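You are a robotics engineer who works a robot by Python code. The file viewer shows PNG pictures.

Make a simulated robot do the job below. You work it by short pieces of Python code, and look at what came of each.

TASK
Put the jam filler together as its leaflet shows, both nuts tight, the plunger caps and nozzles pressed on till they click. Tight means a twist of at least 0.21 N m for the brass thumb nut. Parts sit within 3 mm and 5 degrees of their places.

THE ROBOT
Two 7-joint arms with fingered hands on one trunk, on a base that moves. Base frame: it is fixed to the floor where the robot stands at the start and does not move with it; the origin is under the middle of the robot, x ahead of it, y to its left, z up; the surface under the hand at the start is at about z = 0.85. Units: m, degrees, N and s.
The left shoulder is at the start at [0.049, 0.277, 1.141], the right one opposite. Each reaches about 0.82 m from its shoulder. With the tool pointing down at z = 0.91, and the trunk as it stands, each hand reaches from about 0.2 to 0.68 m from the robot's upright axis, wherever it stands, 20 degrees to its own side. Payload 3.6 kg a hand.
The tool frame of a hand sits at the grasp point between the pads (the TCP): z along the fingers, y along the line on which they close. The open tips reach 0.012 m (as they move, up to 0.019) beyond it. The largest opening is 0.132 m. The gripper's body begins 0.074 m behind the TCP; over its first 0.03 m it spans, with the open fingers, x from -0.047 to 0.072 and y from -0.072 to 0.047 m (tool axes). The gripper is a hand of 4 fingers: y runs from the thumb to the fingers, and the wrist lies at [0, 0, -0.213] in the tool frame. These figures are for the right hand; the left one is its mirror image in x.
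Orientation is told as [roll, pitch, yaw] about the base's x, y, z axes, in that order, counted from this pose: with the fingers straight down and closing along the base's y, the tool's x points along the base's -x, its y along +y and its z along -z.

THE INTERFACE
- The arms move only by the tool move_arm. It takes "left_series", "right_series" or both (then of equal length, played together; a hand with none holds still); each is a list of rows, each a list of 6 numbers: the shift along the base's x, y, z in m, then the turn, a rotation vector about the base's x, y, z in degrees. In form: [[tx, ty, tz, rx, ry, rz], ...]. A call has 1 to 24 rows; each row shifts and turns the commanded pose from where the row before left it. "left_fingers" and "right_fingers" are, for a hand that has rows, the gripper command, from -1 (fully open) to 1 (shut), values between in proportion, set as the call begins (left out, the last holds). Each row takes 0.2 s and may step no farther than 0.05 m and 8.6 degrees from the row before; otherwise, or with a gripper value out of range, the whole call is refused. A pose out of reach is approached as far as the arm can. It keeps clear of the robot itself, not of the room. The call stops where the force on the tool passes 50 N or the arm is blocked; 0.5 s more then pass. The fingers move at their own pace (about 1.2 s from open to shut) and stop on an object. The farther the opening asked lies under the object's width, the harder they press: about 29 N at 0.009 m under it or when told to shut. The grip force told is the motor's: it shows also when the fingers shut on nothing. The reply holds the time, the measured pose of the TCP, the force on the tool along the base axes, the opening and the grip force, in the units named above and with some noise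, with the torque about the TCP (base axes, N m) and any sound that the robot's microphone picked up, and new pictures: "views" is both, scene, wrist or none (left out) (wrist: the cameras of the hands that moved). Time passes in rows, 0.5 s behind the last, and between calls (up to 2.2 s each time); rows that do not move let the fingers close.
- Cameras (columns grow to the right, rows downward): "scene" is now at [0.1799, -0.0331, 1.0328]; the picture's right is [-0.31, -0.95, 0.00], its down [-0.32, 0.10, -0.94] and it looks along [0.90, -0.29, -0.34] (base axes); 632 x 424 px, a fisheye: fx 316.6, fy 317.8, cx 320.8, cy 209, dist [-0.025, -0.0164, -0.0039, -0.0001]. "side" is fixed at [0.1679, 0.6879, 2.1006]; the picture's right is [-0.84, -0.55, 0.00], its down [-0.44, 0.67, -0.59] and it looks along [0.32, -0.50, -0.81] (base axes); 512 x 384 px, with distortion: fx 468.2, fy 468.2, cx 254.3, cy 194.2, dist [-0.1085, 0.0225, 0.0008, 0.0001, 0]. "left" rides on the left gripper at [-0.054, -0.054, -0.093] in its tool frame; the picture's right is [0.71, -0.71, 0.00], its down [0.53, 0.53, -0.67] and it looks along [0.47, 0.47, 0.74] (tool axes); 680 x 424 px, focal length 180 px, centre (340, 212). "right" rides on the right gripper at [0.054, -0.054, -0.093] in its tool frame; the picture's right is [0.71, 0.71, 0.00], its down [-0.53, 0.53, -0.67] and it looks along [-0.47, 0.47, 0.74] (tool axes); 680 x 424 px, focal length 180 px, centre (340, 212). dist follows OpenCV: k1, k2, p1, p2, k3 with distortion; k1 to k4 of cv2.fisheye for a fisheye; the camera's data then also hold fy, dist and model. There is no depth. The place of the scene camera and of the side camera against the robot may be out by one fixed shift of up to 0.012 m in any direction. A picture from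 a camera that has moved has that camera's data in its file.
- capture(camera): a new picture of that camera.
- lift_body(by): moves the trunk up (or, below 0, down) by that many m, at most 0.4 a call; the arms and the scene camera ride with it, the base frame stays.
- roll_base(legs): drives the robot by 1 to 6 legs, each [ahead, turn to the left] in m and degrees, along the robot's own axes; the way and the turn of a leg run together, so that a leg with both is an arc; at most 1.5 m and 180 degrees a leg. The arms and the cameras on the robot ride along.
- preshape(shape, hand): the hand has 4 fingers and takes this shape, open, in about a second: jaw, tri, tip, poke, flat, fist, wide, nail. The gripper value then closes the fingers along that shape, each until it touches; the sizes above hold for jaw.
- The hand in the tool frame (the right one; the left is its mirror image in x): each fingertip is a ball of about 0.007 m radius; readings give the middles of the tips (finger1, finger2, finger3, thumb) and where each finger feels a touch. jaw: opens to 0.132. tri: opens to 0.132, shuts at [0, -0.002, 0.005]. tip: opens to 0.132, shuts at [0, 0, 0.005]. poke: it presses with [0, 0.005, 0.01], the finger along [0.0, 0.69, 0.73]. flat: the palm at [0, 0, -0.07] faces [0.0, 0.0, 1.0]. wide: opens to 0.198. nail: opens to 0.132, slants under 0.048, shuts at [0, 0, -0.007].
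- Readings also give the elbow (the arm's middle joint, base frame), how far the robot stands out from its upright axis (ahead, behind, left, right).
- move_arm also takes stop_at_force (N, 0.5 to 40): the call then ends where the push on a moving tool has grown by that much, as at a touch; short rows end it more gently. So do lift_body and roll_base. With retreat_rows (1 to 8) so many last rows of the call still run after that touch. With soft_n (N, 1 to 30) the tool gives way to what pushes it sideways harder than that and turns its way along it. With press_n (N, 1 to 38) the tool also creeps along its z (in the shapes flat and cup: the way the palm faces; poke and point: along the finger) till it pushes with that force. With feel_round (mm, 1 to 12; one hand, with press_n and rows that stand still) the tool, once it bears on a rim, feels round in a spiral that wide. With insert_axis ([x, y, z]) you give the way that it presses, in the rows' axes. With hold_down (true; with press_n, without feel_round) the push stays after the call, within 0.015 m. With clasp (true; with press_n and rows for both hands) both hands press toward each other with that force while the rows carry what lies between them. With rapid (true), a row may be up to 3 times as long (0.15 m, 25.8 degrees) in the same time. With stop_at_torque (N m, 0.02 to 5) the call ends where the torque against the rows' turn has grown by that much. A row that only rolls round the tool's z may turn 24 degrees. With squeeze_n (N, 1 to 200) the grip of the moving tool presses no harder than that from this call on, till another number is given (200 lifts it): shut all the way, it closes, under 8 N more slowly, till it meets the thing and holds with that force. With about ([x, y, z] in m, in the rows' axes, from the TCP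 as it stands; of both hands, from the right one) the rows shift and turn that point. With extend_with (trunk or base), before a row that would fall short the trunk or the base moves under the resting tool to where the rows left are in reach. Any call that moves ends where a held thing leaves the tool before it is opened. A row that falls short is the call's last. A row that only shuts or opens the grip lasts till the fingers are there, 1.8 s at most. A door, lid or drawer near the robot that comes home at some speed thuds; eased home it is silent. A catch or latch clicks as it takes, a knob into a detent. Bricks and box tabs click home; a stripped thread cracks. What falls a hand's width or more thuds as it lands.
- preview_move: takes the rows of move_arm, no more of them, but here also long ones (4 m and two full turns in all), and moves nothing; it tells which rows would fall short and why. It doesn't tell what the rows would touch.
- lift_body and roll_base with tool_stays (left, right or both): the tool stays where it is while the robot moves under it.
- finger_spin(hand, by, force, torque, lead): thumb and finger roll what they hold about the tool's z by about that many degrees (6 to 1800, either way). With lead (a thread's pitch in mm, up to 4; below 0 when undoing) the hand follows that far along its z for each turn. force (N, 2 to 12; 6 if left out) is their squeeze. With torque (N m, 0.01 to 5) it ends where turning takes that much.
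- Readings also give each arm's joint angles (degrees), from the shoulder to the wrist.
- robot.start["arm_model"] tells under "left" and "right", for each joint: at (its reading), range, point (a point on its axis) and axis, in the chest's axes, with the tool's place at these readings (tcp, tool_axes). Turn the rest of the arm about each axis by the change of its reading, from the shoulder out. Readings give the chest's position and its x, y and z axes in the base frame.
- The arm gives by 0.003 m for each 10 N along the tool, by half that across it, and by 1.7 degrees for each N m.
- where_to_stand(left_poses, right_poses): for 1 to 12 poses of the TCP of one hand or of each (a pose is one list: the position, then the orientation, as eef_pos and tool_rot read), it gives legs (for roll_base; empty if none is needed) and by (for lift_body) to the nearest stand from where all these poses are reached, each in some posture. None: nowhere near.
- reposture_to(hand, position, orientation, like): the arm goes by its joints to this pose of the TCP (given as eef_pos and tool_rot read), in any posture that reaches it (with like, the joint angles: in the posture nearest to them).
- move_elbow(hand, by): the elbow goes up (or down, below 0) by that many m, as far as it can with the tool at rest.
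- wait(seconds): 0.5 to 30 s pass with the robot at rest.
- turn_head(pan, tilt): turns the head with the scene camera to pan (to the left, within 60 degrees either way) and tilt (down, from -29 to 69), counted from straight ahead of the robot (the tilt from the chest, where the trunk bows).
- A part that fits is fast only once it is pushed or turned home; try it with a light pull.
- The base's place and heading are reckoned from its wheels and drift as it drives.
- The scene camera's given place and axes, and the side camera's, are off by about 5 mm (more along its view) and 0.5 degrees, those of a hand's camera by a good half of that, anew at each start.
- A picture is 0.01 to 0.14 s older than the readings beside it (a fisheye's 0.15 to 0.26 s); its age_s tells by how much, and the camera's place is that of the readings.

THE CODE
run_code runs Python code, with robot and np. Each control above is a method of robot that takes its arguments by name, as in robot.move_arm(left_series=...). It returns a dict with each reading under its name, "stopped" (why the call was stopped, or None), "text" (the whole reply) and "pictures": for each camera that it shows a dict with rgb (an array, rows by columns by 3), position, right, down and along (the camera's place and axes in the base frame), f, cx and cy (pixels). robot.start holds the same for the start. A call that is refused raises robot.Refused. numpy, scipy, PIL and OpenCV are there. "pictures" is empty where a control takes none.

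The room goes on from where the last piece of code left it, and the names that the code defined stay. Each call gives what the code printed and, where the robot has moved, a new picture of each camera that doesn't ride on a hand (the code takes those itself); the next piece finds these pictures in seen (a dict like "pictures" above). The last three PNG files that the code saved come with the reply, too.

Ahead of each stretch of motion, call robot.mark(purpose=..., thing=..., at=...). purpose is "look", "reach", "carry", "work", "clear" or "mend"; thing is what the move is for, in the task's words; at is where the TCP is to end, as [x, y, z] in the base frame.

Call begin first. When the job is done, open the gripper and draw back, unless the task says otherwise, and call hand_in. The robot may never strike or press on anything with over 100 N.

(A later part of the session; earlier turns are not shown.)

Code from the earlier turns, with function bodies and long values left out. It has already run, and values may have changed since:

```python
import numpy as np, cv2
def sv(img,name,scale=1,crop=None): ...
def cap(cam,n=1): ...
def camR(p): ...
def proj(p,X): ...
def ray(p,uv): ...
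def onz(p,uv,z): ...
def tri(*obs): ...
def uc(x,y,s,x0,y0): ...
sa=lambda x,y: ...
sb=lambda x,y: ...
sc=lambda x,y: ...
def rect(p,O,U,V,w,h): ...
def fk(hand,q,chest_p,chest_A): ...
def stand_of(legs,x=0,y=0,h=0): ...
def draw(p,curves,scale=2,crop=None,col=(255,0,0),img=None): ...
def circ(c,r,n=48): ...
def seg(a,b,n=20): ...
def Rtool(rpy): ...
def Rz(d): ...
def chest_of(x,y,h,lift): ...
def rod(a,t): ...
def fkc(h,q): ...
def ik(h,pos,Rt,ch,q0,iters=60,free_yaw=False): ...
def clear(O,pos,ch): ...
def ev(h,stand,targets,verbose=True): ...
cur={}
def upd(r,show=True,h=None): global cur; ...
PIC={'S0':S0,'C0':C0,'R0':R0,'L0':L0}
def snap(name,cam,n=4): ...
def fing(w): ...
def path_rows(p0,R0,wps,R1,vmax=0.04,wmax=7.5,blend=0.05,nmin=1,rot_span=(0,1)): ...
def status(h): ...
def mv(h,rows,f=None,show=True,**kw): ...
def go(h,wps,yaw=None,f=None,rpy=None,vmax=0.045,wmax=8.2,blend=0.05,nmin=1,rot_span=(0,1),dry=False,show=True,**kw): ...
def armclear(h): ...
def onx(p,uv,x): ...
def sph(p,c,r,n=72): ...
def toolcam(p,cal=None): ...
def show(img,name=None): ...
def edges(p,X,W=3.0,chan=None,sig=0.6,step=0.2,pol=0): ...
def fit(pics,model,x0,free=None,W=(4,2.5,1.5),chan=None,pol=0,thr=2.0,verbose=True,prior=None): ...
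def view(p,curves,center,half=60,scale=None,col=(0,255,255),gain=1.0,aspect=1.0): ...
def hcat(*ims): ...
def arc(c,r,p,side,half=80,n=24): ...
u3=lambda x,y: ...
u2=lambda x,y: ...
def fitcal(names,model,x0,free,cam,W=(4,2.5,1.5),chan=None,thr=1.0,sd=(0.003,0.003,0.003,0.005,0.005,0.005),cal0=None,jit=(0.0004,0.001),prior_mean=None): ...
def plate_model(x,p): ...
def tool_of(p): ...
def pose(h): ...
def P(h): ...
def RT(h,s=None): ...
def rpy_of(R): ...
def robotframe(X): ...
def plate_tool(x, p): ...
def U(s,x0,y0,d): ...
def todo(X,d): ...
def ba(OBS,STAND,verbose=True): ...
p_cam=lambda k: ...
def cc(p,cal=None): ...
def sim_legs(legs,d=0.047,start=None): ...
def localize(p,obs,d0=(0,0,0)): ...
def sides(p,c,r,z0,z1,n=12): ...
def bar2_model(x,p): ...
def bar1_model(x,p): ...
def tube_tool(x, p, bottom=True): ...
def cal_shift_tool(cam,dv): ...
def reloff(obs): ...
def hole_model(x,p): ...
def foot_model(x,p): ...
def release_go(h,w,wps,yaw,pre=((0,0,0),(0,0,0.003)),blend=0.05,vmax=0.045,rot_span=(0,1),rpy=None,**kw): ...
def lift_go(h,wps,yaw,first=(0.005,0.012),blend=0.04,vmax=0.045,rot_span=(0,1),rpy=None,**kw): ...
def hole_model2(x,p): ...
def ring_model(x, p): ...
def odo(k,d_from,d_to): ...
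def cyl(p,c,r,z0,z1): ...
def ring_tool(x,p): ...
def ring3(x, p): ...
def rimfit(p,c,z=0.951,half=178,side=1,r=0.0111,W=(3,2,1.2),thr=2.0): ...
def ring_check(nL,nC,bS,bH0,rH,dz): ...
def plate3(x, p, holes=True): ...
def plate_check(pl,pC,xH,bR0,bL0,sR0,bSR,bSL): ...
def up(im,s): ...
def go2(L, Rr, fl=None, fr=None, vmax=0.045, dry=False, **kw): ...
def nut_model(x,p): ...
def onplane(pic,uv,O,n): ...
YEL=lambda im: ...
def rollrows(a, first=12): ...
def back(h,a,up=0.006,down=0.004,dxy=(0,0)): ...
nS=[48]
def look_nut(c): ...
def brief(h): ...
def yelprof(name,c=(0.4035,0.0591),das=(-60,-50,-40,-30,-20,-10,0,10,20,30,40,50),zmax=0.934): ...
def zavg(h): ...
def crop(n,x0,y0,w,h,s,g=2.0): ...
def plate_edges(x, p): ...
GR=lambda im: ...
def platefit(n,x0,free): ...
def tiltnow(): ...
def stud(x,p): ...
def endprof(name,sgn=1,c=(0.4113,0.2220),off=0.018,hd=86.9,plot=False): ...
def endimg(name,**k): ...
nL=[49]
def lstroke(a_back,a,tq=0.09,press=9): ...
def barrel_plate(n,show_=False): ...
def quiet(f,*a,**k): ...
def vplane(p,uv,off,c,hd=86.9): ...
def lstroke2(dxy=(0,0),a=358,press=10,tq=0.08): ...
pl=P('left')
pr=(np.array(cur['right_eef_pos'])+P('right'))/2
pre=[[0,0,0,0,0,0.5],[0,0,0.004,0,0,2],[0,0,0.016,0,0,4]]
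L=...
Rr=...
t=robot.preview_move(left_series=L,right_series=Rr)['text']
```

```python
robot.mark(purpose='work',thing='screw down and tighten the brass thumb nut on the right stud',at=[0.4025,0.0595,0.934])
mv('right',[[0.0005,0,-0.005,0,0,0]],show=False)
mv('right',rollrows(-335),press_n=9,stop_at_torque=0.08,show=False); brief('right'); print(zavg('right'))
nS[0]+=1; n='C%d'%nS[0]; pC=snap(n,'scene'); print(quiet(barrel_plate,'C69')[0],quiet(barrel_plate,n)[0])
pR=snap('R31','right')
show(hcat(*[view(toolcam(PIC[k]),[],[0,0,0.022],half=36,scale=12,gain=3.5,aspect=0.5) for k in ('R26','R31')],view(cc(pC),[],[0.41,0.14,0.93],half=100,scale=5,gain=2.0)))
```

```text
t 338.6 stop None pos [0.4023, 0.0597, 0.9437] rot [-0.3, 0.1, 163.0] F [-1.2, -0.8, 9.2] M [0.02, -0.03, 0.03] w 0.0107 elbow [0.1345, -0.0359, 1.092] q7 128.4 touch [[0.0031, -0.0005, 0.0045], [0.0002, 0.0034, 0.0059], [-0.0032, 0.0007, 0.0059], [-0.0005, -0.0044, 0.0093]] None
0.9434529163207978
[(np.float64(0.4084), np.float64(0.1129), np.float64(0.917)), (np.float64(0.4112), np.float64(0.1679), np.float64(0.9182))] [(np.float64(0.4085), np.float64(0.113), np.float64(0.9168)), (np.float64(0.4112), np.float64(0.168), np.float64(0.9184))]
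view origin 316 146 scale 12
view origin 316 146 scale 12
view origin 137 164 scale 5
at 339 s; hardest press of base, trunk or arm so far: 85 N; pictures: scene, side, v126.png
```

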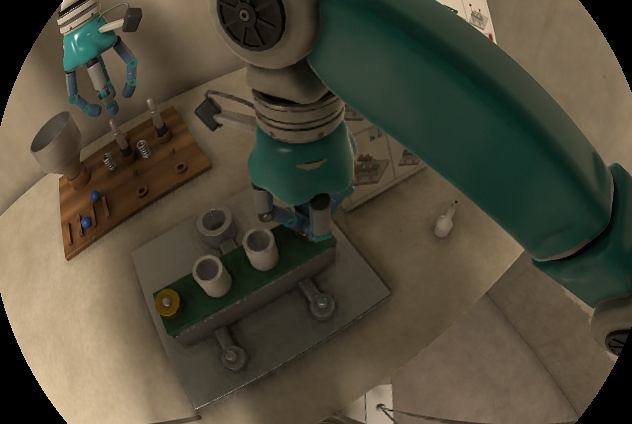

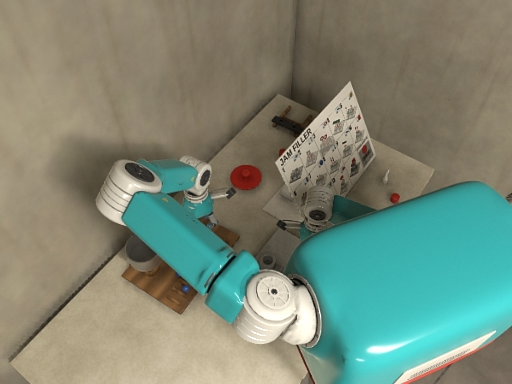

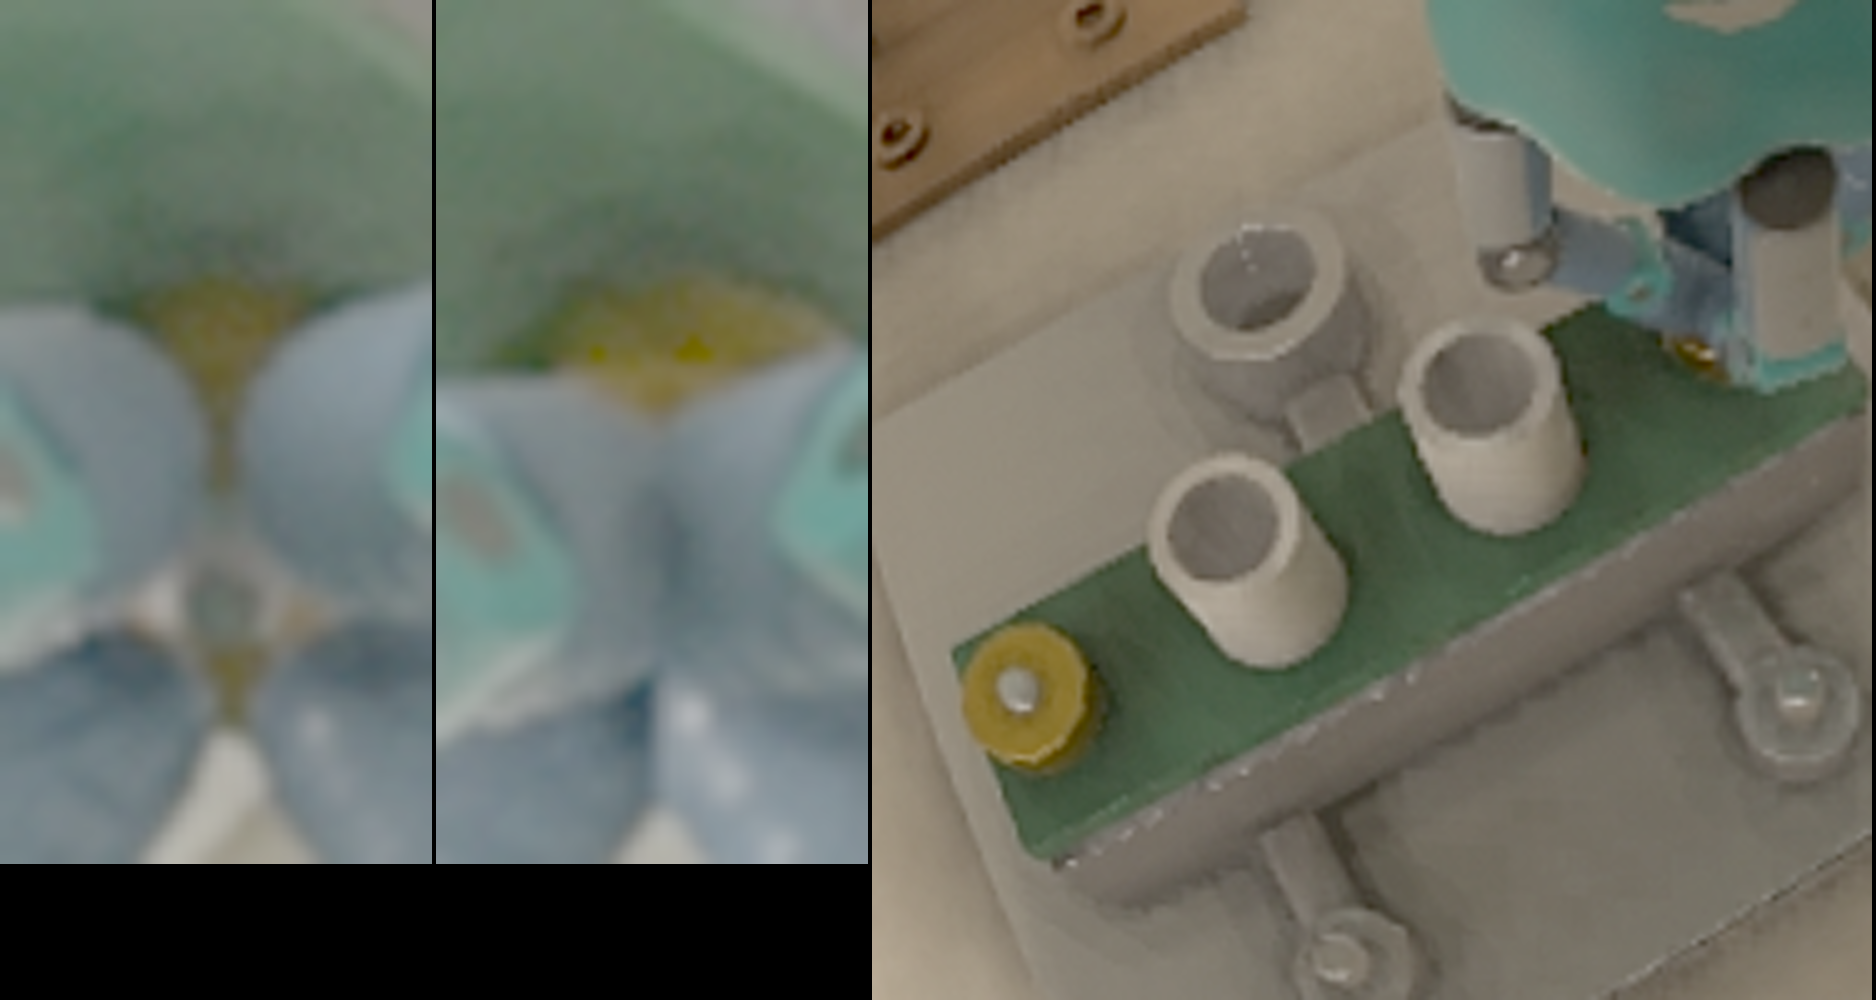

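```python
print('\n'.join(l for l in cur['text'].split('\n') if 'right' in l))
```

```text
right_eef_pos: [0.4023, 0.0597, 0.9437]
right_tool_rot: [-0.3, 0.1, 163.0]
right_ft_force: [-1.2, -0.8, 9.2]
right_moment: [0.02, -0.03, 0.03]
right_gripper_width: 0.0107
right_grip_force: 3.0
right_shape: jaw
right_fingertips: [[0.0068, 0.0002, 0.0021], [0.0002, 0.0071, 0.0027], [-0.0076, 0.0, 0.0031], [0.0001, -0.0067, 0.0021]]
right_touch: [[0.0031, -0.0005, 0.0045], [0.0002, 0.0034, 0.0059], [-0.0032, 0.0007, 0.0059], [-0.0005, -0.0044, 0.0093]]
right_joint angles: [26.1, -5.8, -46.1, 89.7, 16.1, -109.1, 128.4]
right_elbow: [0.1345, -0.0359, 1.092]
right joints allow a turn about the tool's z of: [0.0, -340.0]
at 339 s; hardest press of base, trunk or arm so far: 85 N; pictures: none, as the robot has not moved
```

```python
mv('right',[[0,0,0.004,0,0,0],[0,0,0.005,0,0,4],[0,0,0,0,0,20],[0,0,0,0,0,23],[0,0,0,0,0,20],[0,0,0,0,0,10]],f=fing(0.037),show=False); brief('right'); print(cur['right_fingertips'])
pR=snap('R32','right'); nS[0]+=1; n='C%d'%nS[0]; pC=snap(n,'scene')
show(hcat(view(toolcam(pR),[],[0,0,0.018],half=30,scale=13,gain=2.2),view(cc(pC),[],[0.405,0.0586,0.93],half=20,scale=19,gain=1.8,aspect=0.7),view(cc(pC),[],[0.413,0.222,0.93],half=20,scale=19,gain=1.8,aspect=0.7)))
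```

```text
t 339.1 stop stopped in row 1 (right hand): the arm was blocked (hand on something outside); the commanded pose is now the measured one pos [0.4025, 0.0594, 0.9442] rot [-0.3, 0.0, 162.8] F [-0.8, 0.0, 1.4] M [0.01, 0.01, 0.05] w 0.0118 elbow [0.1345, -0.0359, 1.092] q7 128.5 touch [None, [-0.0001, 0.0043, 0.007], [-0.0037, 0.0002, 0.0058], [-0.0004, -0.0051, 0.0071]] None
[[0.0068, 0.0002, 0.0021], [0.0, 0.0078, 0.0027], [-0.0076, -0.0008, 0.0022], [-0.0005, -0.0083, 0.0032]]
view origin 304 155 scale 13
view origin 294 205 scale 19
view origin 154 284 scale 19
at 340 s; hardest press of base, trunk or arm so far: 85 N; pictures: scene, side, v127.png
```

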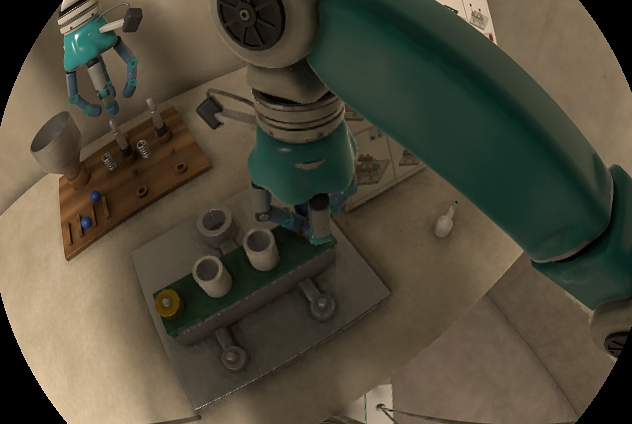

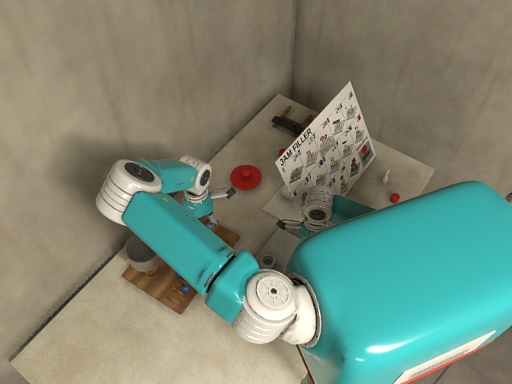

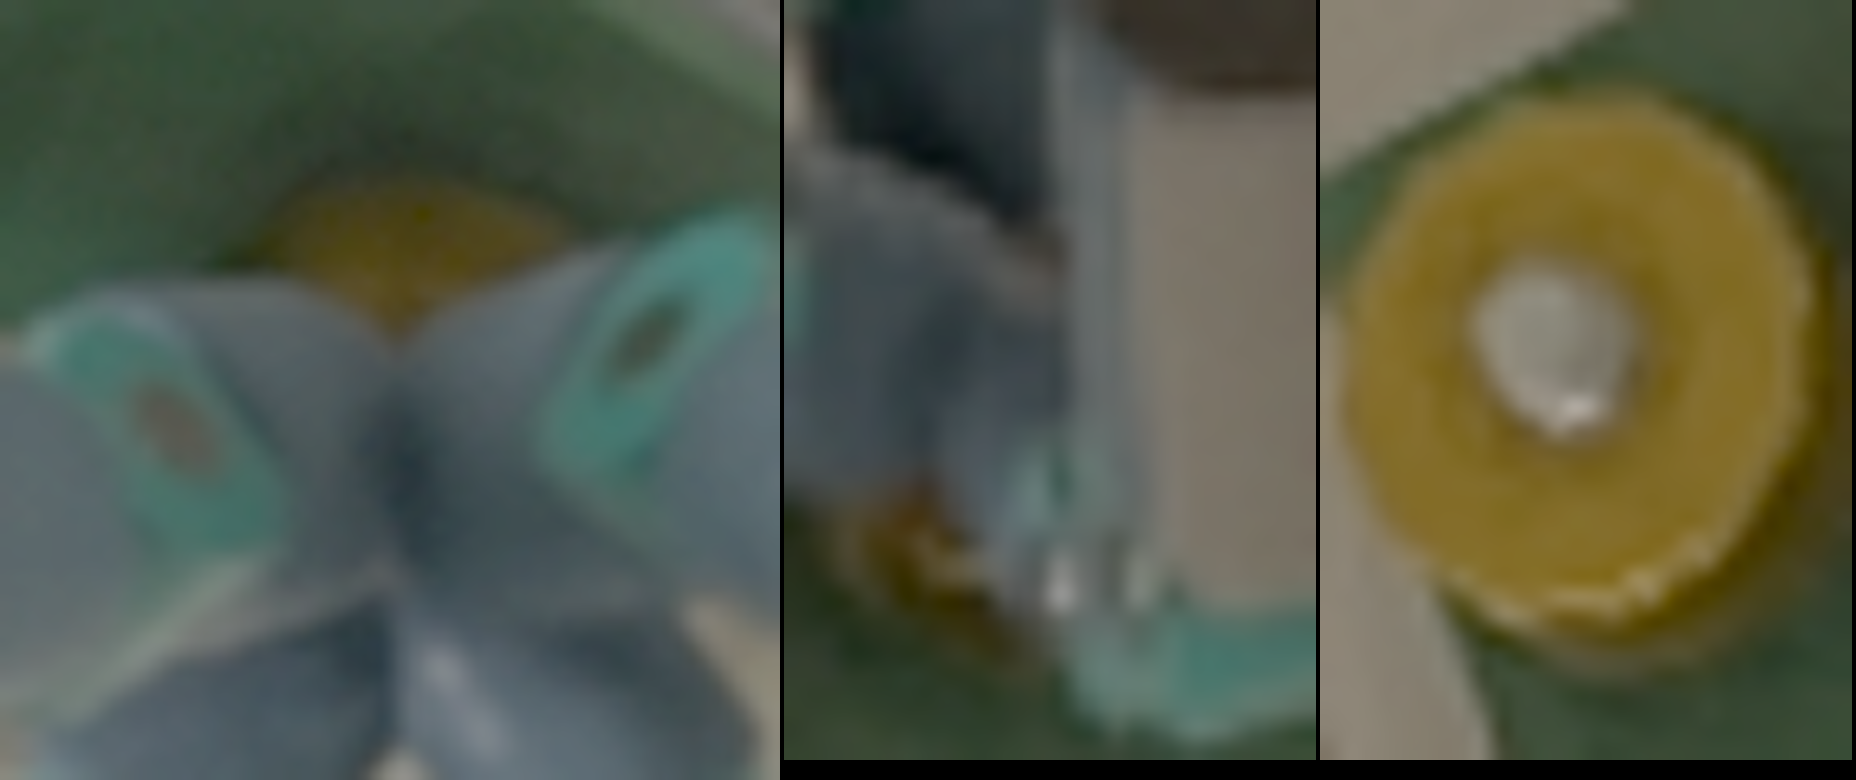

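```python
print(cur['hardest press of base, trunk or arm so far'],cur['stops so far'])
robot.mark(purpose='mend',thing='free the fingertips from the right stud',at=[0.4025,0.0595,0.956])
mv('right',[[0,0,0.006,0,0,0],[0,0,0.006,0,0,0]],show=False); brief('right'); print(cur['right_fingertips'],cur['right_grip_force'],cur['stops so far'])
```

```text
85 N 3
t 340.4 stop None pos [0.4018, 0.0603, 0.9543] rot [-0.3, 0.0, 163.0] F [0.6, -0.3, 0.9] M [0.04, -0.03, 0.01] w 0.0373 elbow [0.1442, -0.0489, 1.0934] q7 131.6 touch None None
[[0.0245, -0.0001, 0.0052], [0.0008, 0.0259, 0.0051], [-0.0259, -0.0002, 0.005], [0.0003, -0.0248, 0.005]] 0.1 3
at 340 s; hardest press of base, trunk or arm so far: 85 N; pictures: scene, side
```

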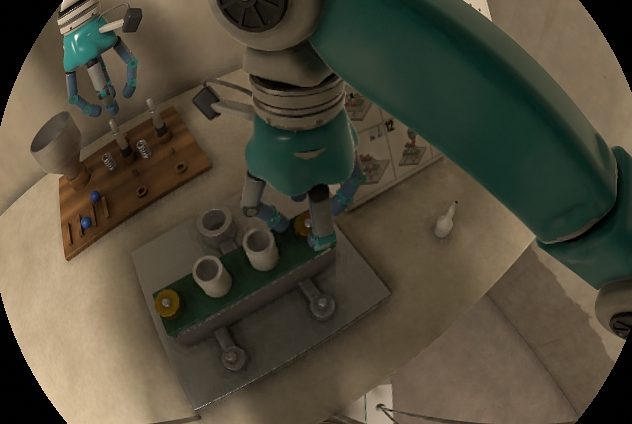

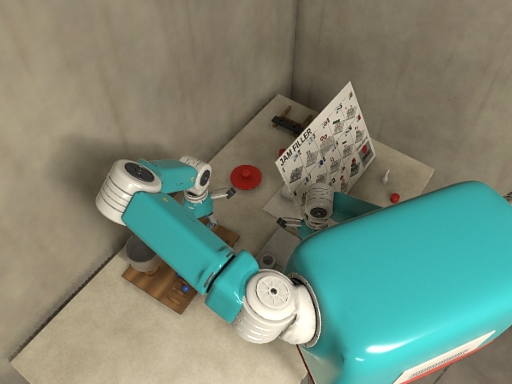

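```python
pR=snap('R33','right'); nS[0]+=1; n='C%d'%nS[0]; pC=snap(n,'scene')
def nutm(x,p):  # x: cx,cy,ztop
    return [circ([x[0],x[1],x[2]],0.0137), circ([x[0],x[1],0.9387],0.0032)]
def nutfit(p,c,chan=None):
    x=fit([p],lambda x,p:[arc([x[0],x[1],x[2]],0.0137,p,-1,half=100),arc([x[0],x[1],x[2]-0.0105],0.0137,p,1,half=60)],[c[0],c[1],0.934],free=[0,1],W=(3,2,1.5),chan=[1,0,-1.3],verbose=False)
    return x
ims=[]
for nm,c in (('R33',(0.402,0.0595)),('L55',(0.412,0.2236))):
    p=cc(PIC[nm]); x=nutfit(p,c); print(nm,x); ims.append(view(p,nutm(x,p),[x[0],x[1],0.931],half=28,scale=14,gain=2.2))
show(hcat(*ims))
```

```text
R33 [0.4001 0.0596 0.934 ]
view origin 306 154 scale 14
L55 [0.4123 0.2232 0.934 ]
view origin 310 172 scale 14
at 340 s; hardest press of base, trunk or arm so far: 85 N; pictures: v128.png
```

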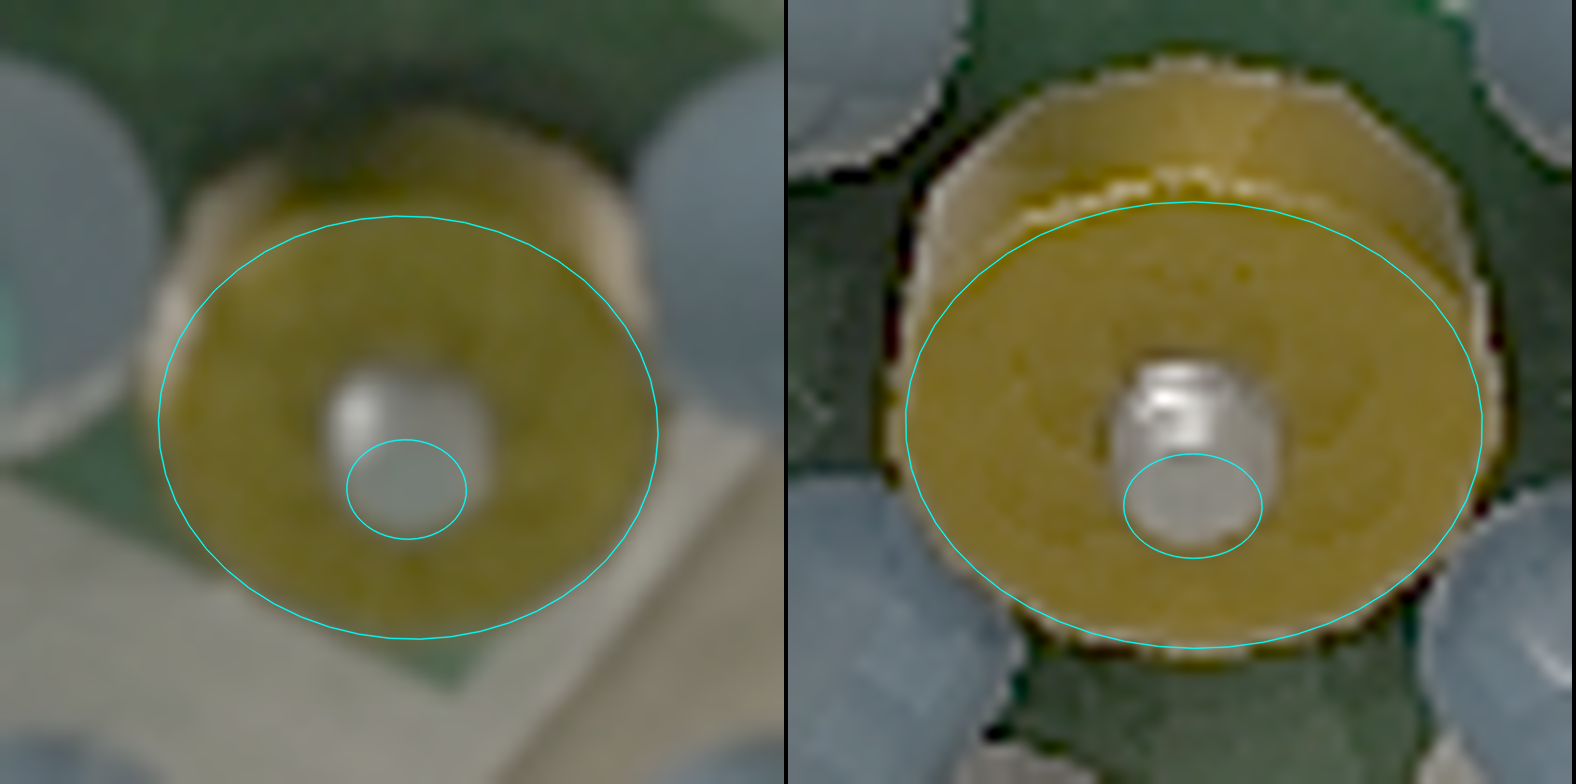

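```python
robot.mark(purpose='work',thing='tighten the brass thumb nut on the right stud',at=[0.4015,0.0595,0.935])
print(robot.preview_move(right_series=[[0,0,0,0,0,19.4]]*4+[[0,0,-0.02,0,0,0]])['text'])
# fingers open to r=0.025 pass the barrel only above z_tcp 0.958
mv('right',[[0,0,0.007,0,0,4],[0,0,0,0,0,22],[0,0,0,0,0,23],[0,0,0,0,0,21],[-0.0005,0,-0.007,0,0,7],[0,0,-0.011,0,0,0],[0,0,-0.008,0,0,0]],show=False); brief('right'); print(zavg('right'))
pR=snap('R34','right'); T=toolcam(pR); zt=zavg('right')-0.934; nS[0]+=1; n='C%d'%nS[0]; pC=snap(n,'scene')
show(hcat(view(T,[circ([0,0,zt],0.014),circ([0,0,zt-0.0047],0.0032)],[0,0,0],half=55,scale=7,gain=2.0),*[view(cc(PIC[k]),[circ([0.4051,0.0586,0.934],0.0137)],[0.405,0.0586,0.93],half=20,scale=19,gain=1.8,aspect=0.7) for k in ('C66',n)]))
```

```text
every row is in reach
right fingertips at the last pose, as now bent (base frame): [[0.415, 0.081, 0.93], [0.425, 0.047, 0.93], [0.39, 0.037, 0.93], [0.381, 0.072, 0.93]]
t 342.2 stop None pos [0.4011, 0.0586, 0.9354] rot [-0.5, -0.1, -120.1] F [0.7, -0.3, 0.5] M [0.02, -0.01, -0.01] w 0.0373 elbow [0.1695, -0.1115, 1.1291] q7 69.8 touch None None
0.9352984346062645
view origin 279 145 scale 7
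view origin 294 205 scale 19
view origin 294 204 scale 19
at 342 s; hardest press of base, trunk or arm so far: 85 N; pictures: scene, side, v129.png
```

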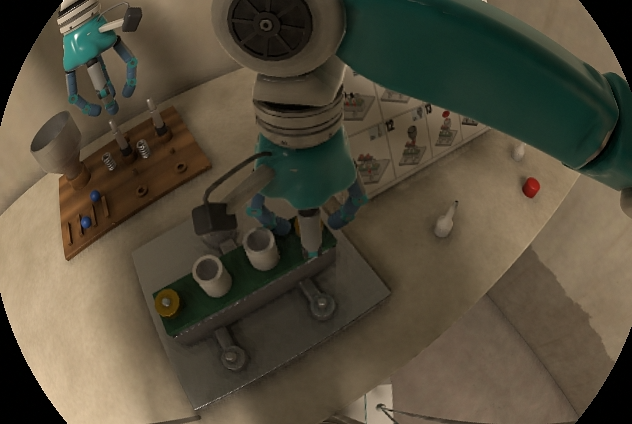

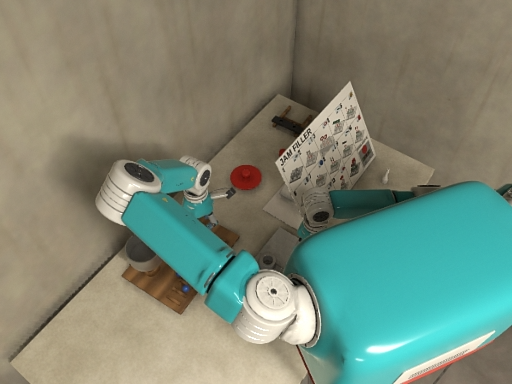

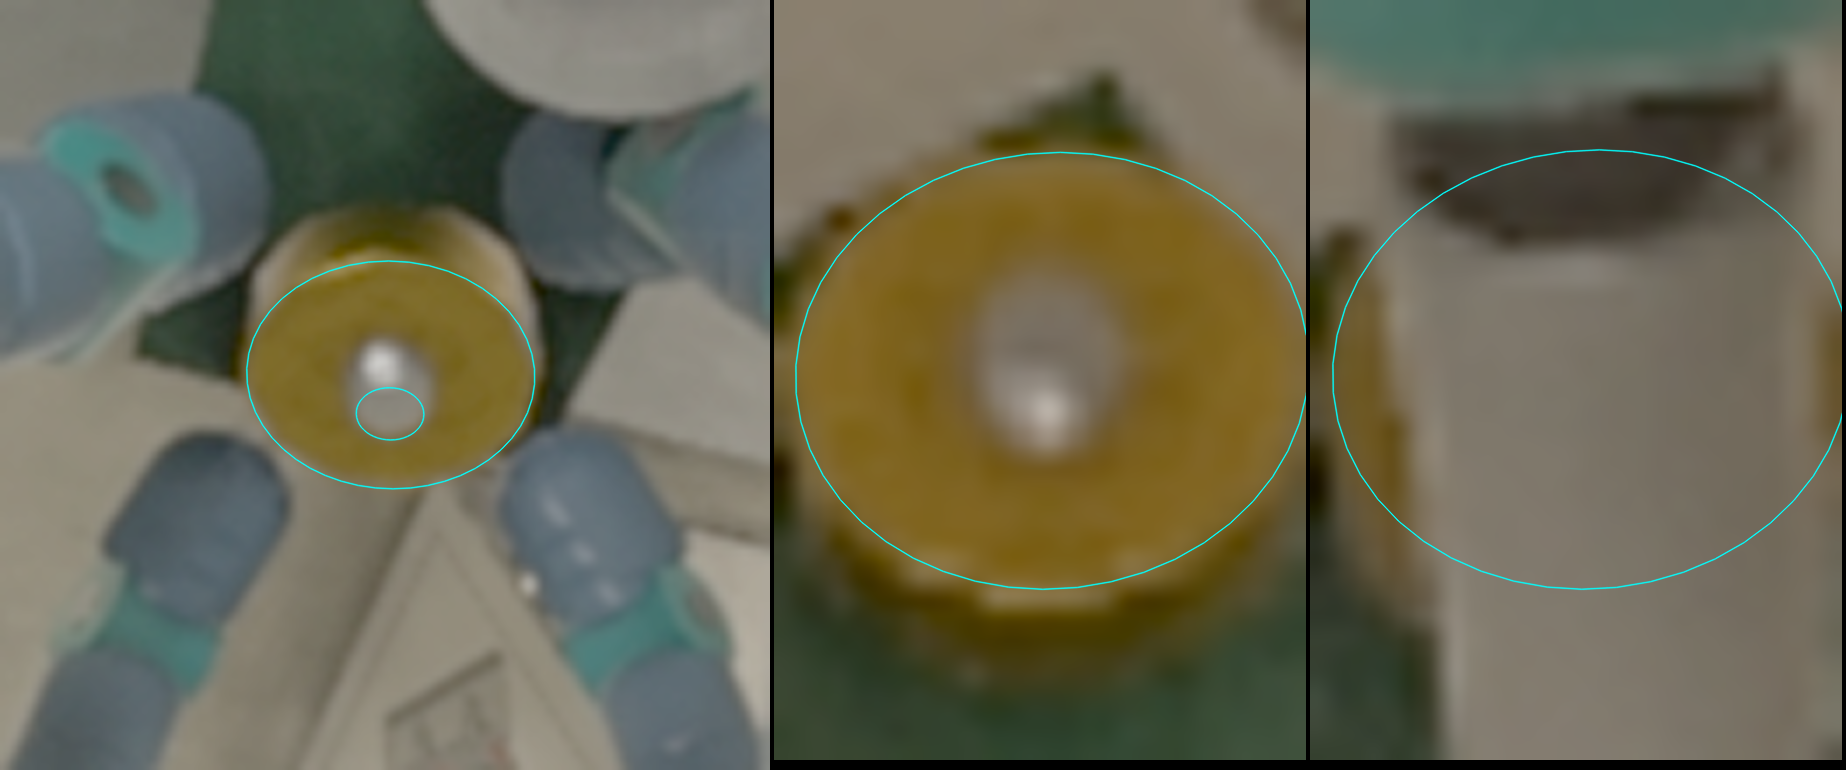

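```python
mv('right',[[0,0,-0.001,0,0,0]]+[[0,0,0,0,0,0]]*3,f=1,squeeze_n=27,show=False); brief('right')
mv('right',[[0,0,0,0,0,-2]]*19,stop_at_torque=0.30)
```

```text
t 344.0 stop None pos [0.4013, 0.0592, 0.9333] rot [-0.5, -0.2, -120.7] F [-1.1, -1.2, 0.4] M [0.01, 0.0, -0.3] w 0.0239 elbow [0.1689, -0.1102, 1.1308] q7 70.3 touch [[0.0146, -0.0007, 0.0042], [0.0013, 0.0139, 0.0055], [-0.0141, 0.001, 0.0057], [-0.0014, -0.0137, 0.004]] None
t=347.2 stopped=stopped in row 9 (right hand): the torque grew by the amount asked; the commanded pose is now the measured one right pos=[0.4016, 0.0595, 0.9333] rot=[-0.3, -0.2, -134.8] F=[-1.3, 0.0, 0.2] M=[-0.01, 0.03, 0.17] w=0.0244 grip=27.0 elbow=[0.1593, -0.0971, 1.1205] q=[38.3, 3.7, -60.1, 88.7, 35.6, -100.5, 81.7]
    right_fingertips: [[0.016, 0.0003, 0.0042], [-0.0003, 0.0167, 0.0042], [-0.0169, 0.0003, 0.0049], [0.0004, -0.0164, 0.0045]]
    right_touch: [[0.0137, -0.0002, 0.0037], [0.0, 0.0148, 0.0047], [-0.0139, 0.0002, 0.0044], [0.0003, -0.0124, 0.0041]]
    right joints allow a turn about the tool's z of: [60.0, -280.0]
    hardest press of base, trunk or arm so far: 85 N
    stops so far: 3
    stopped in row 9 (right hand): the torque grew by the amount asked; the commanded pose is now the measured one
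at 347 s; hardest press of base, trunk or arm so far: 85 N; pictures: scene, side
```

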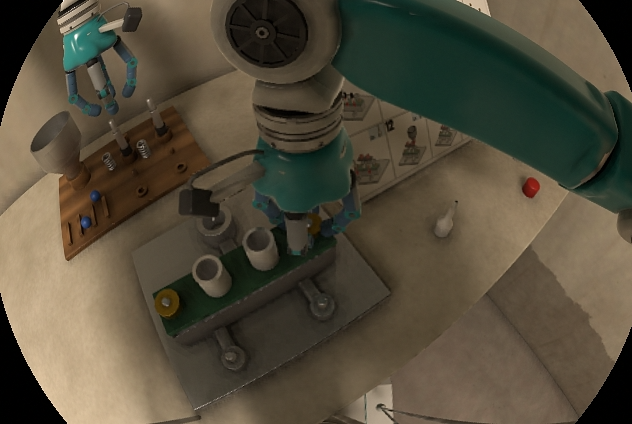

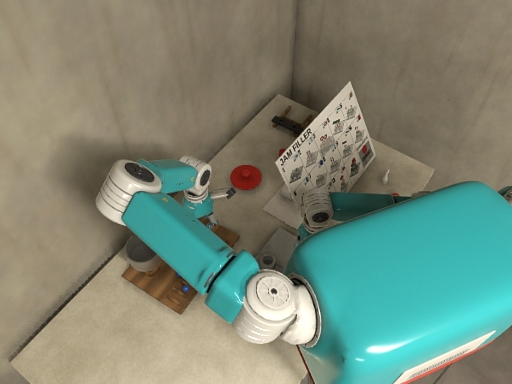

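```python
mv('right',[[0,0,0,0,0,-1.5]]*15,stop_at_torque=0.17)
```

```text
t=350.5 stopped=stopped in row 7 (right hand): the torque grew by the amount asked; the commanded pose is now the measured one right pos=[0.4016, 0.0594, 0.9331] rot=[-0.6, -0.3, -142.8] F=[-0.2, -1.4, 1.7] M=[-0.03, -0.01, 0.32] w=0.0245 grip=27.1 elbow=[0.1577, -0.0904, 1.1155] q=[36.8, 2.6, -58.3, 88.4, 33.7, -101.7, 88.0]
    right_fingertips: [[0.0169, -0.0003, 0.0046], [-0.0003, 0.0167, 0.0042], [-0.0173, 0.0003, 0.0042], [0.0004, -0.0164, 0.0045]]
    right_touch: [[0.0139, -0.0003, 0.004], [-0.0006, 0.0137, 0.0036], [-0.0138, -0.0005, 0.0037], [0.0002, -0.0131, 0.0045]]
    right joints allow a turn about the tool's z of: [50.0, -290.0]
    hardest press of base, trunk or arm so far: 85 N
    stops so far: 3
    stopped in row 7 (right hand): the torque grew by the amount asked; the commanded pose is now the measured one
at 350 s; hardest press of base, trunk or arm so far: 85 N; pictures: scene, side
```

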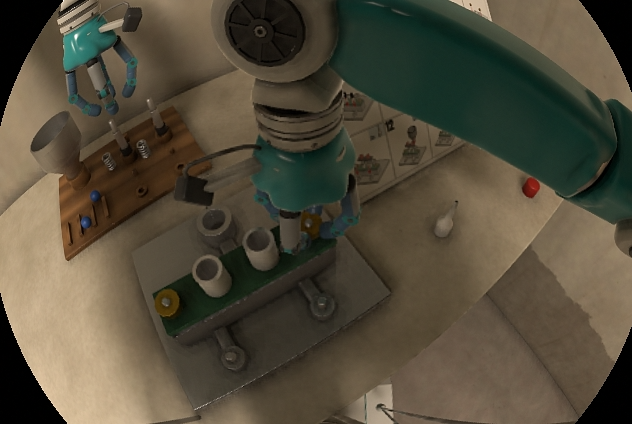

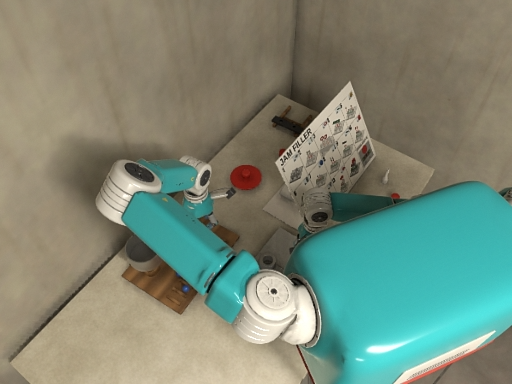

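```python
def nut_stud(nm,c,zs=0.9387,rs=0.0035,verbose=True):
    p=cc(PIC[nm])
    mN=lambda x,p:[arc([x[0],x[1],0.934],0.0138,p,-1,half=95,n=40)]+[arc([x[0],x[1],0.934],0.0136,p,1,half=60)]*0
    xN=fit([p],lambda x,p:[arc([x[0],x[1],0.934],x[2],p,-1,half=100,n=50)],[c[0],c[1],0.0138],free=[0,1],W=(3,2,1.5),chan=[1,0,-1.4],verbose=False)
    xS=fit([p],lambda x,p:[arc([x[0],x[1],zs],rs,p,-1,half=85,n=20)],[xN[0],xN[1]],W=(2,1.5,1.2),chan=[-0.5,-0.3,1],verbose=False)
    d=np.array(p['position'])[:2]-xS[:2]; D=np.linalg.norm(d); d/=D
    along=(xN[:2]-xS[:2])@d; H=p['position'][2]-0.934
    z=0.934-along*H/D
    print(nm,'nut',np.round(xN[:2],4),'stud',np.round(xS,4),'along',round(along,4),'nut top z',round(z,4))
    return view(p,[arc([xN[0],xN[1],0.934],0.0138,p,-1,half=100),arc([xS[0],xS[1],zs],rs,p,-1,half=85)],[c[0],c[1],0.933],half=22,scale=10,gain=1.8)
nS[0]+=1; nlast='C%d'%nS[0]; snap(nlast,'scene')
ims=[]
for nm,c in (('C58',(0.4051,0.0586)),('C64',(0.4051,0.0586)),('C66',(0.4051,0.0586)),('C68',(0.4051,0.0586)),('C67',(0.4135,0.2215)),('C69',(0.4135,0.2215)),('C70',(0.4135,0.2215)),(nlast,(0.4135,0.2215))):
    ims.append(nut_stud(nm,c))
show(np.vstack([hcat(*ims[:4]),hcat(*ims[4:])]))
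```

```text
C58 nut [0.4045 0.0587] stud [0.4037 0.059 ] along -0.0008 nut top z 0.9349
view origin 280 141 scale 10
C64 nut [0.4058 0.0587] stud [0.4047 0.0593] along -0.0013 nut top z 0.936
view origin 286 202 scale 10
C66 nut [0.4058 0.0588] stud [0.4046 0.0591] along -0.0012 nut top z 0.9359
view origin 286 202 scale 10
C68 nut [0.4059 0.0586] stud [0.4045 0.0592] along -0.0015 nut top z 0.9363
view origin 286 201 scale 10
C67 nut [0.4147 0.2222] stud [0.4137 0.2218] along -0.0011 nut top z 0.9358
view origin 146 281 scale 10
C69 nut [0.4143 0.2223] stud [0.4135 0.2221] along -0.0008 nut top z 0.9352
view origin 145 280 scale 10
C70 nut [0.4143 0.2224] stud [0.4137 0.2219] along -0.0007 nut top z 0.9351
view origin 145 280 scale 10
C74 nut [0.4144 0.2222] stud [0.4139 0.222 ] along -0.0006 nut top z 0.935
view origin 145 280 scale 10
at 350 s; hardest press of base, trunk or arm so far: 85 N; pictures: v130.png
```

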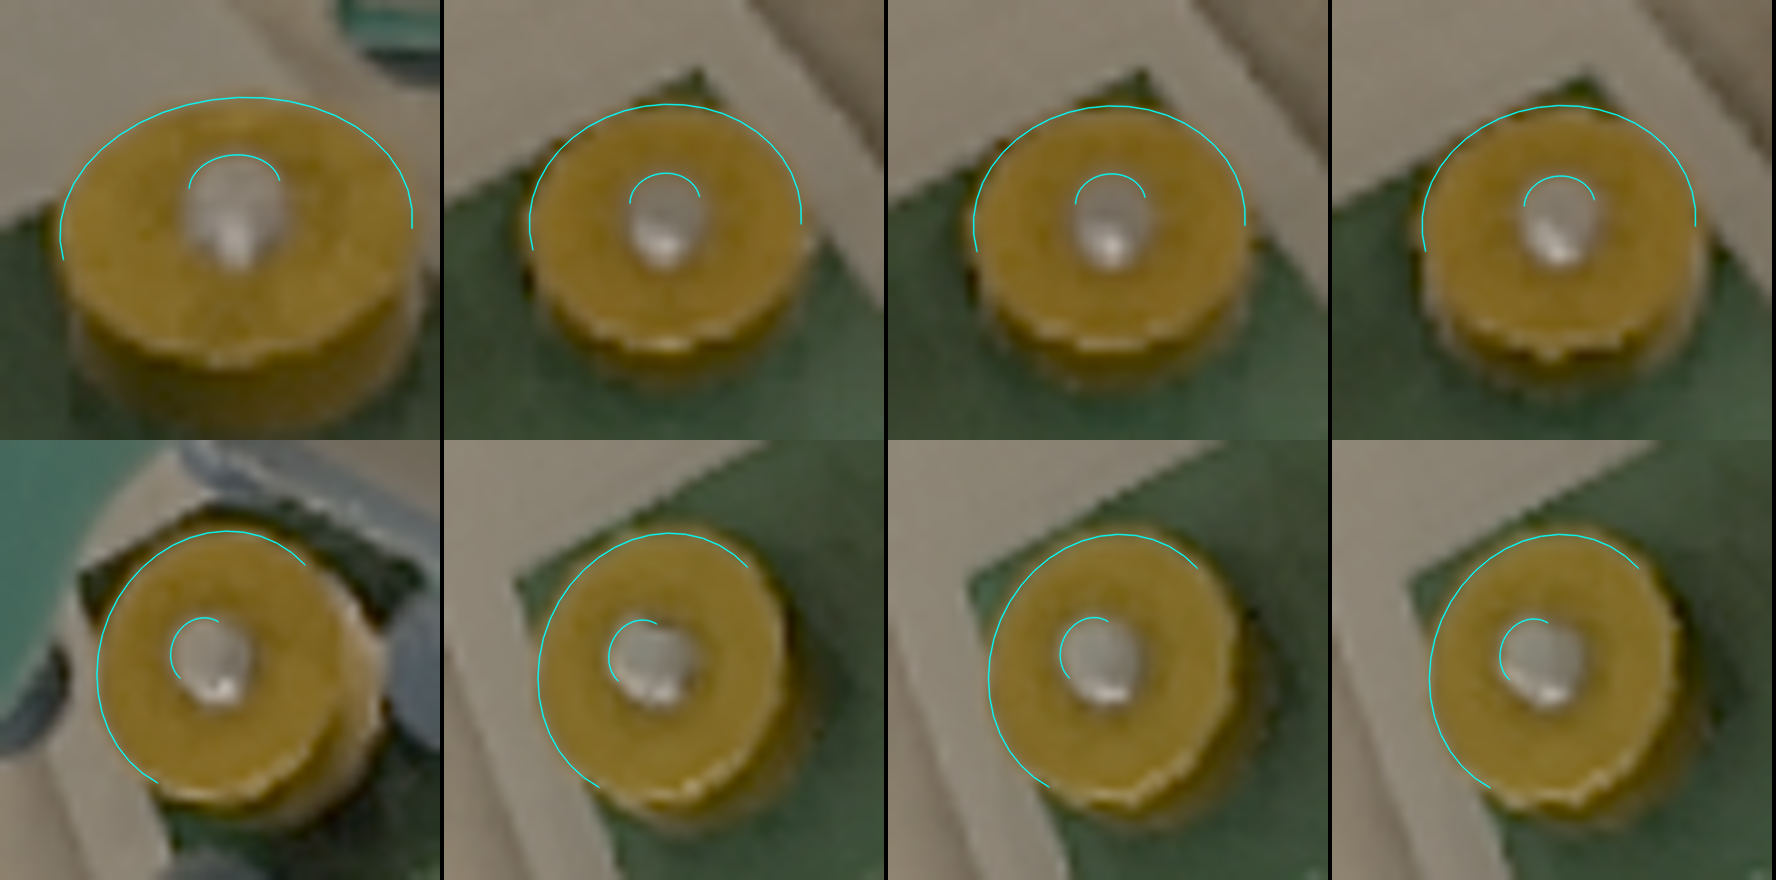

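```python
robot.mark(purpose='clear',thing='right brass thumb nut',at=[0.27,-0.16,1.09])
pr=P('right')
pre=[[0,0,0,0,0,1.0],[0,0,0.003,0,0,2],[0,0,0.015,0,0,3]]
rows=pre+path_rows(pr+[0,0,0.018],RT('right'),[[pr[0],pr[1],1.0],[0.34,-0.05,1.05],[0.27,-0.16,1.09]],np.array([0,0,80.0]),0.04,8.2,0.04,1,(0.1,1))
mv('right',rows,f=fing(0.04),show=False); brief('right')
nS[0]+=1; n='C%d'%nS[0]; pC=snap(n,'scene'); print(n,quiet(barrel_plate,n)[0])
a=nut_stud(n,(0.4051,0.0586)); b=nut_stud(n,(0.4135,0.2215))
show(hcat(a,b,view(cc(pC),[],[0.41,0.14,0.93],half=110,scale=4,gain=2.0)))
```

```text
t 354.7 stop None pos [0.2691, -0.1598, 1.089] rot [-0.5, -0.4, -57.3] F [1.4, 0.3, 0.2] M [0.02, 0.0, -0.01] w 0.0394 elbow [0.0228, -0.3118, 1.3031] q7 5.2 touch None None
C75 [(np.float64(0.4086), np.float64(0.1128), np.float64(0.9166)), (np.float64(0.4114), np.float64(0.1679), np.float64(0.9183))]
C75 nut [0.4057 0.0586] stud [0.4045 0.0593] along -0.0014 nut top z 0.9362
view origin 286 200 scale 10
C75 nut [0.4145 0.2223] stud [0.4137 0.2221] along -0.0008 nut top z 0.9352
view origin 145 280 scale 10
view origin 127 153 scale 4
at 355 s; hardest press of base, trunk or arm so far: 85 N; pictures: scene, side, v131.png
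```

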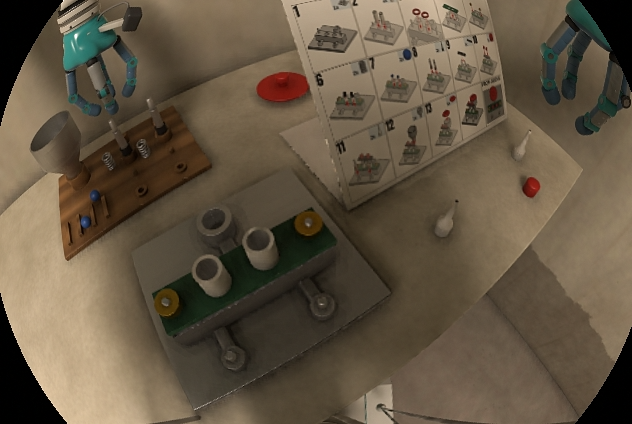

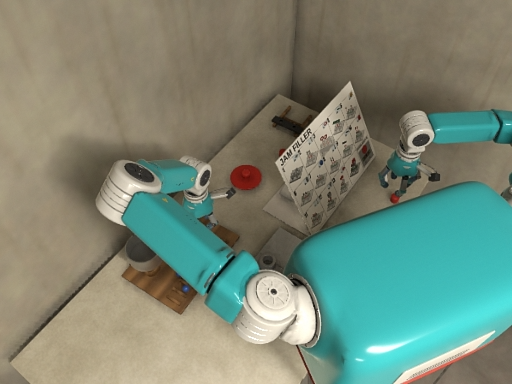

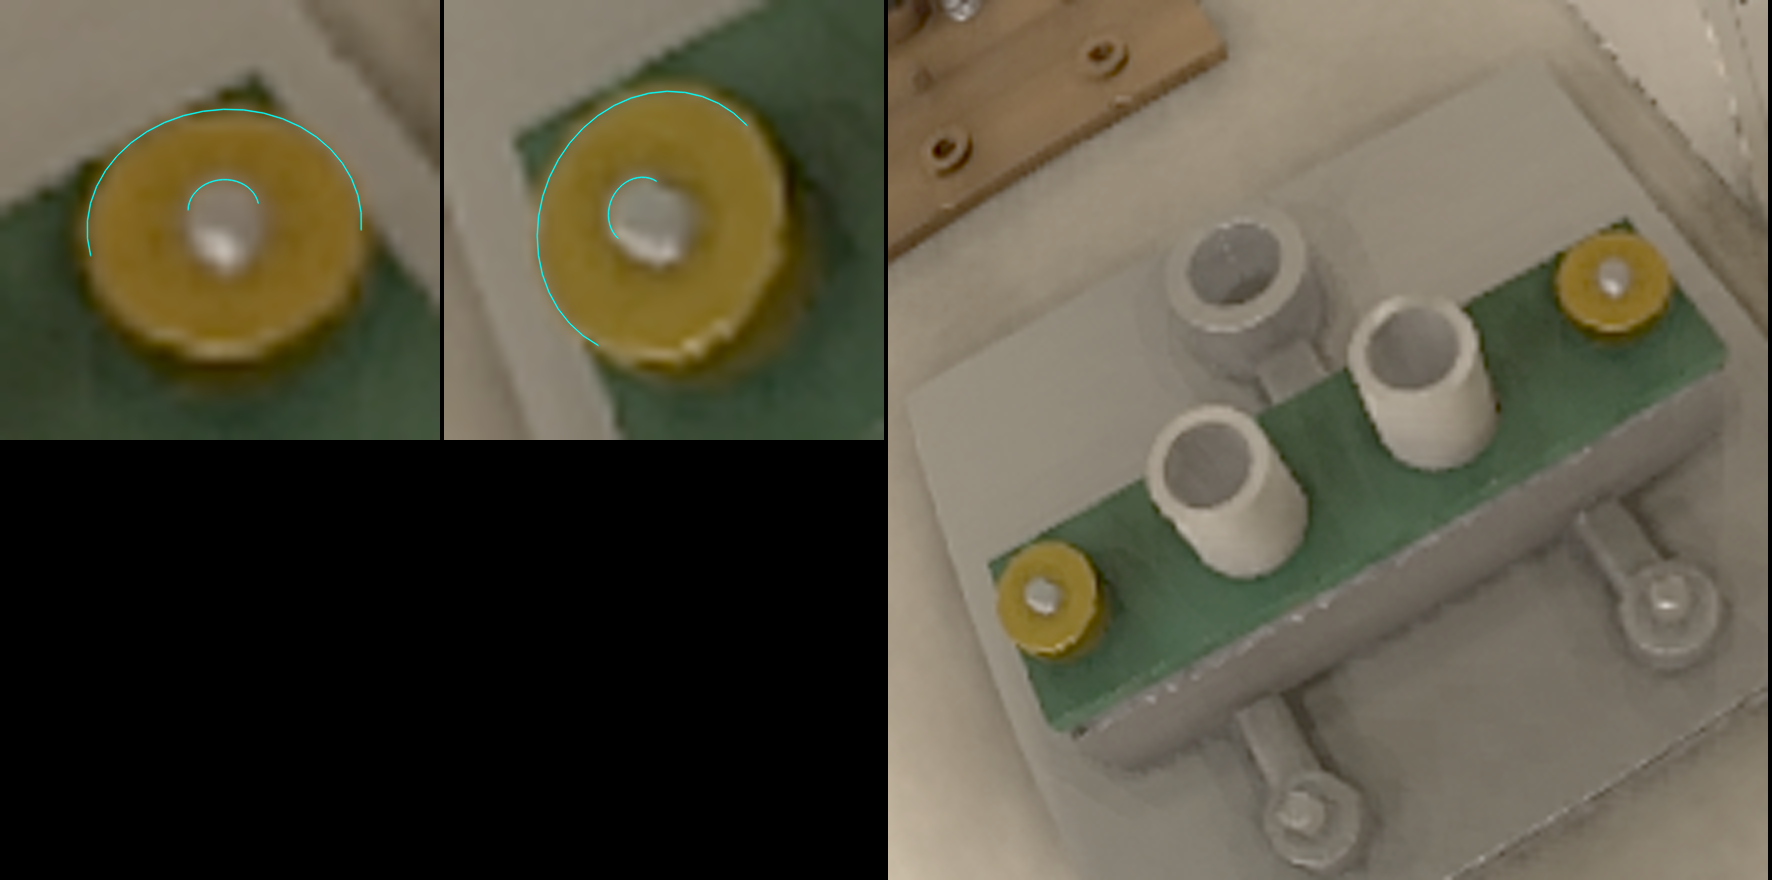

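```python
pL=snap('L57','left'); nL[0]=57
SPA=np.array([0.729,0.184]); SPB=np.array([0.755,0.254]); PL1=np.array([0.7465,0.2127]); PL2=np.array([0.746,0.1387]); HOP=np.array([0.775,0.325])
def traymodel(p):
    out=[]
    for c in (SPA,SPB): out+=cyl(p,c,0.009,0.8605,0.891)
    for c in (PL1,PL2): out+=cyl(p,c,0.015,0.8605,0.875)+cyl(p,c,0.008,0.89,0.93)+cyl(p,c,0.0045,0.93,0.955)
    out+=cyl(p,HOP,0.046,0.95,0.985)
    return out
p=cc(PIC['L42']); a=view(p,traymodel(p),[0.75,0.21,0.91],half=130,scale=4,gain=1.8,aspect=0.7)
p=cc(PIC['C37']); b=view(p,traymodel(p),[0.75,0.24,0.91],half=80,scale=6.5,gain=1.8,aspect=1.0)
show(hcat(a,b))
p=cc(pL); a=view(p,traymodel(p),[0.75,0.22,0.90],half=100,scale=6,gain=2,aspect=1.0)
show(a)
```

```text
view origin 0 24 scale 4
view origin 6 27 scale 6.5
view origin 218 85 scale 6
at 355 s; hardest press of base, trunk or arm so far: 85 N; pictures: v132.png, v133.png
```

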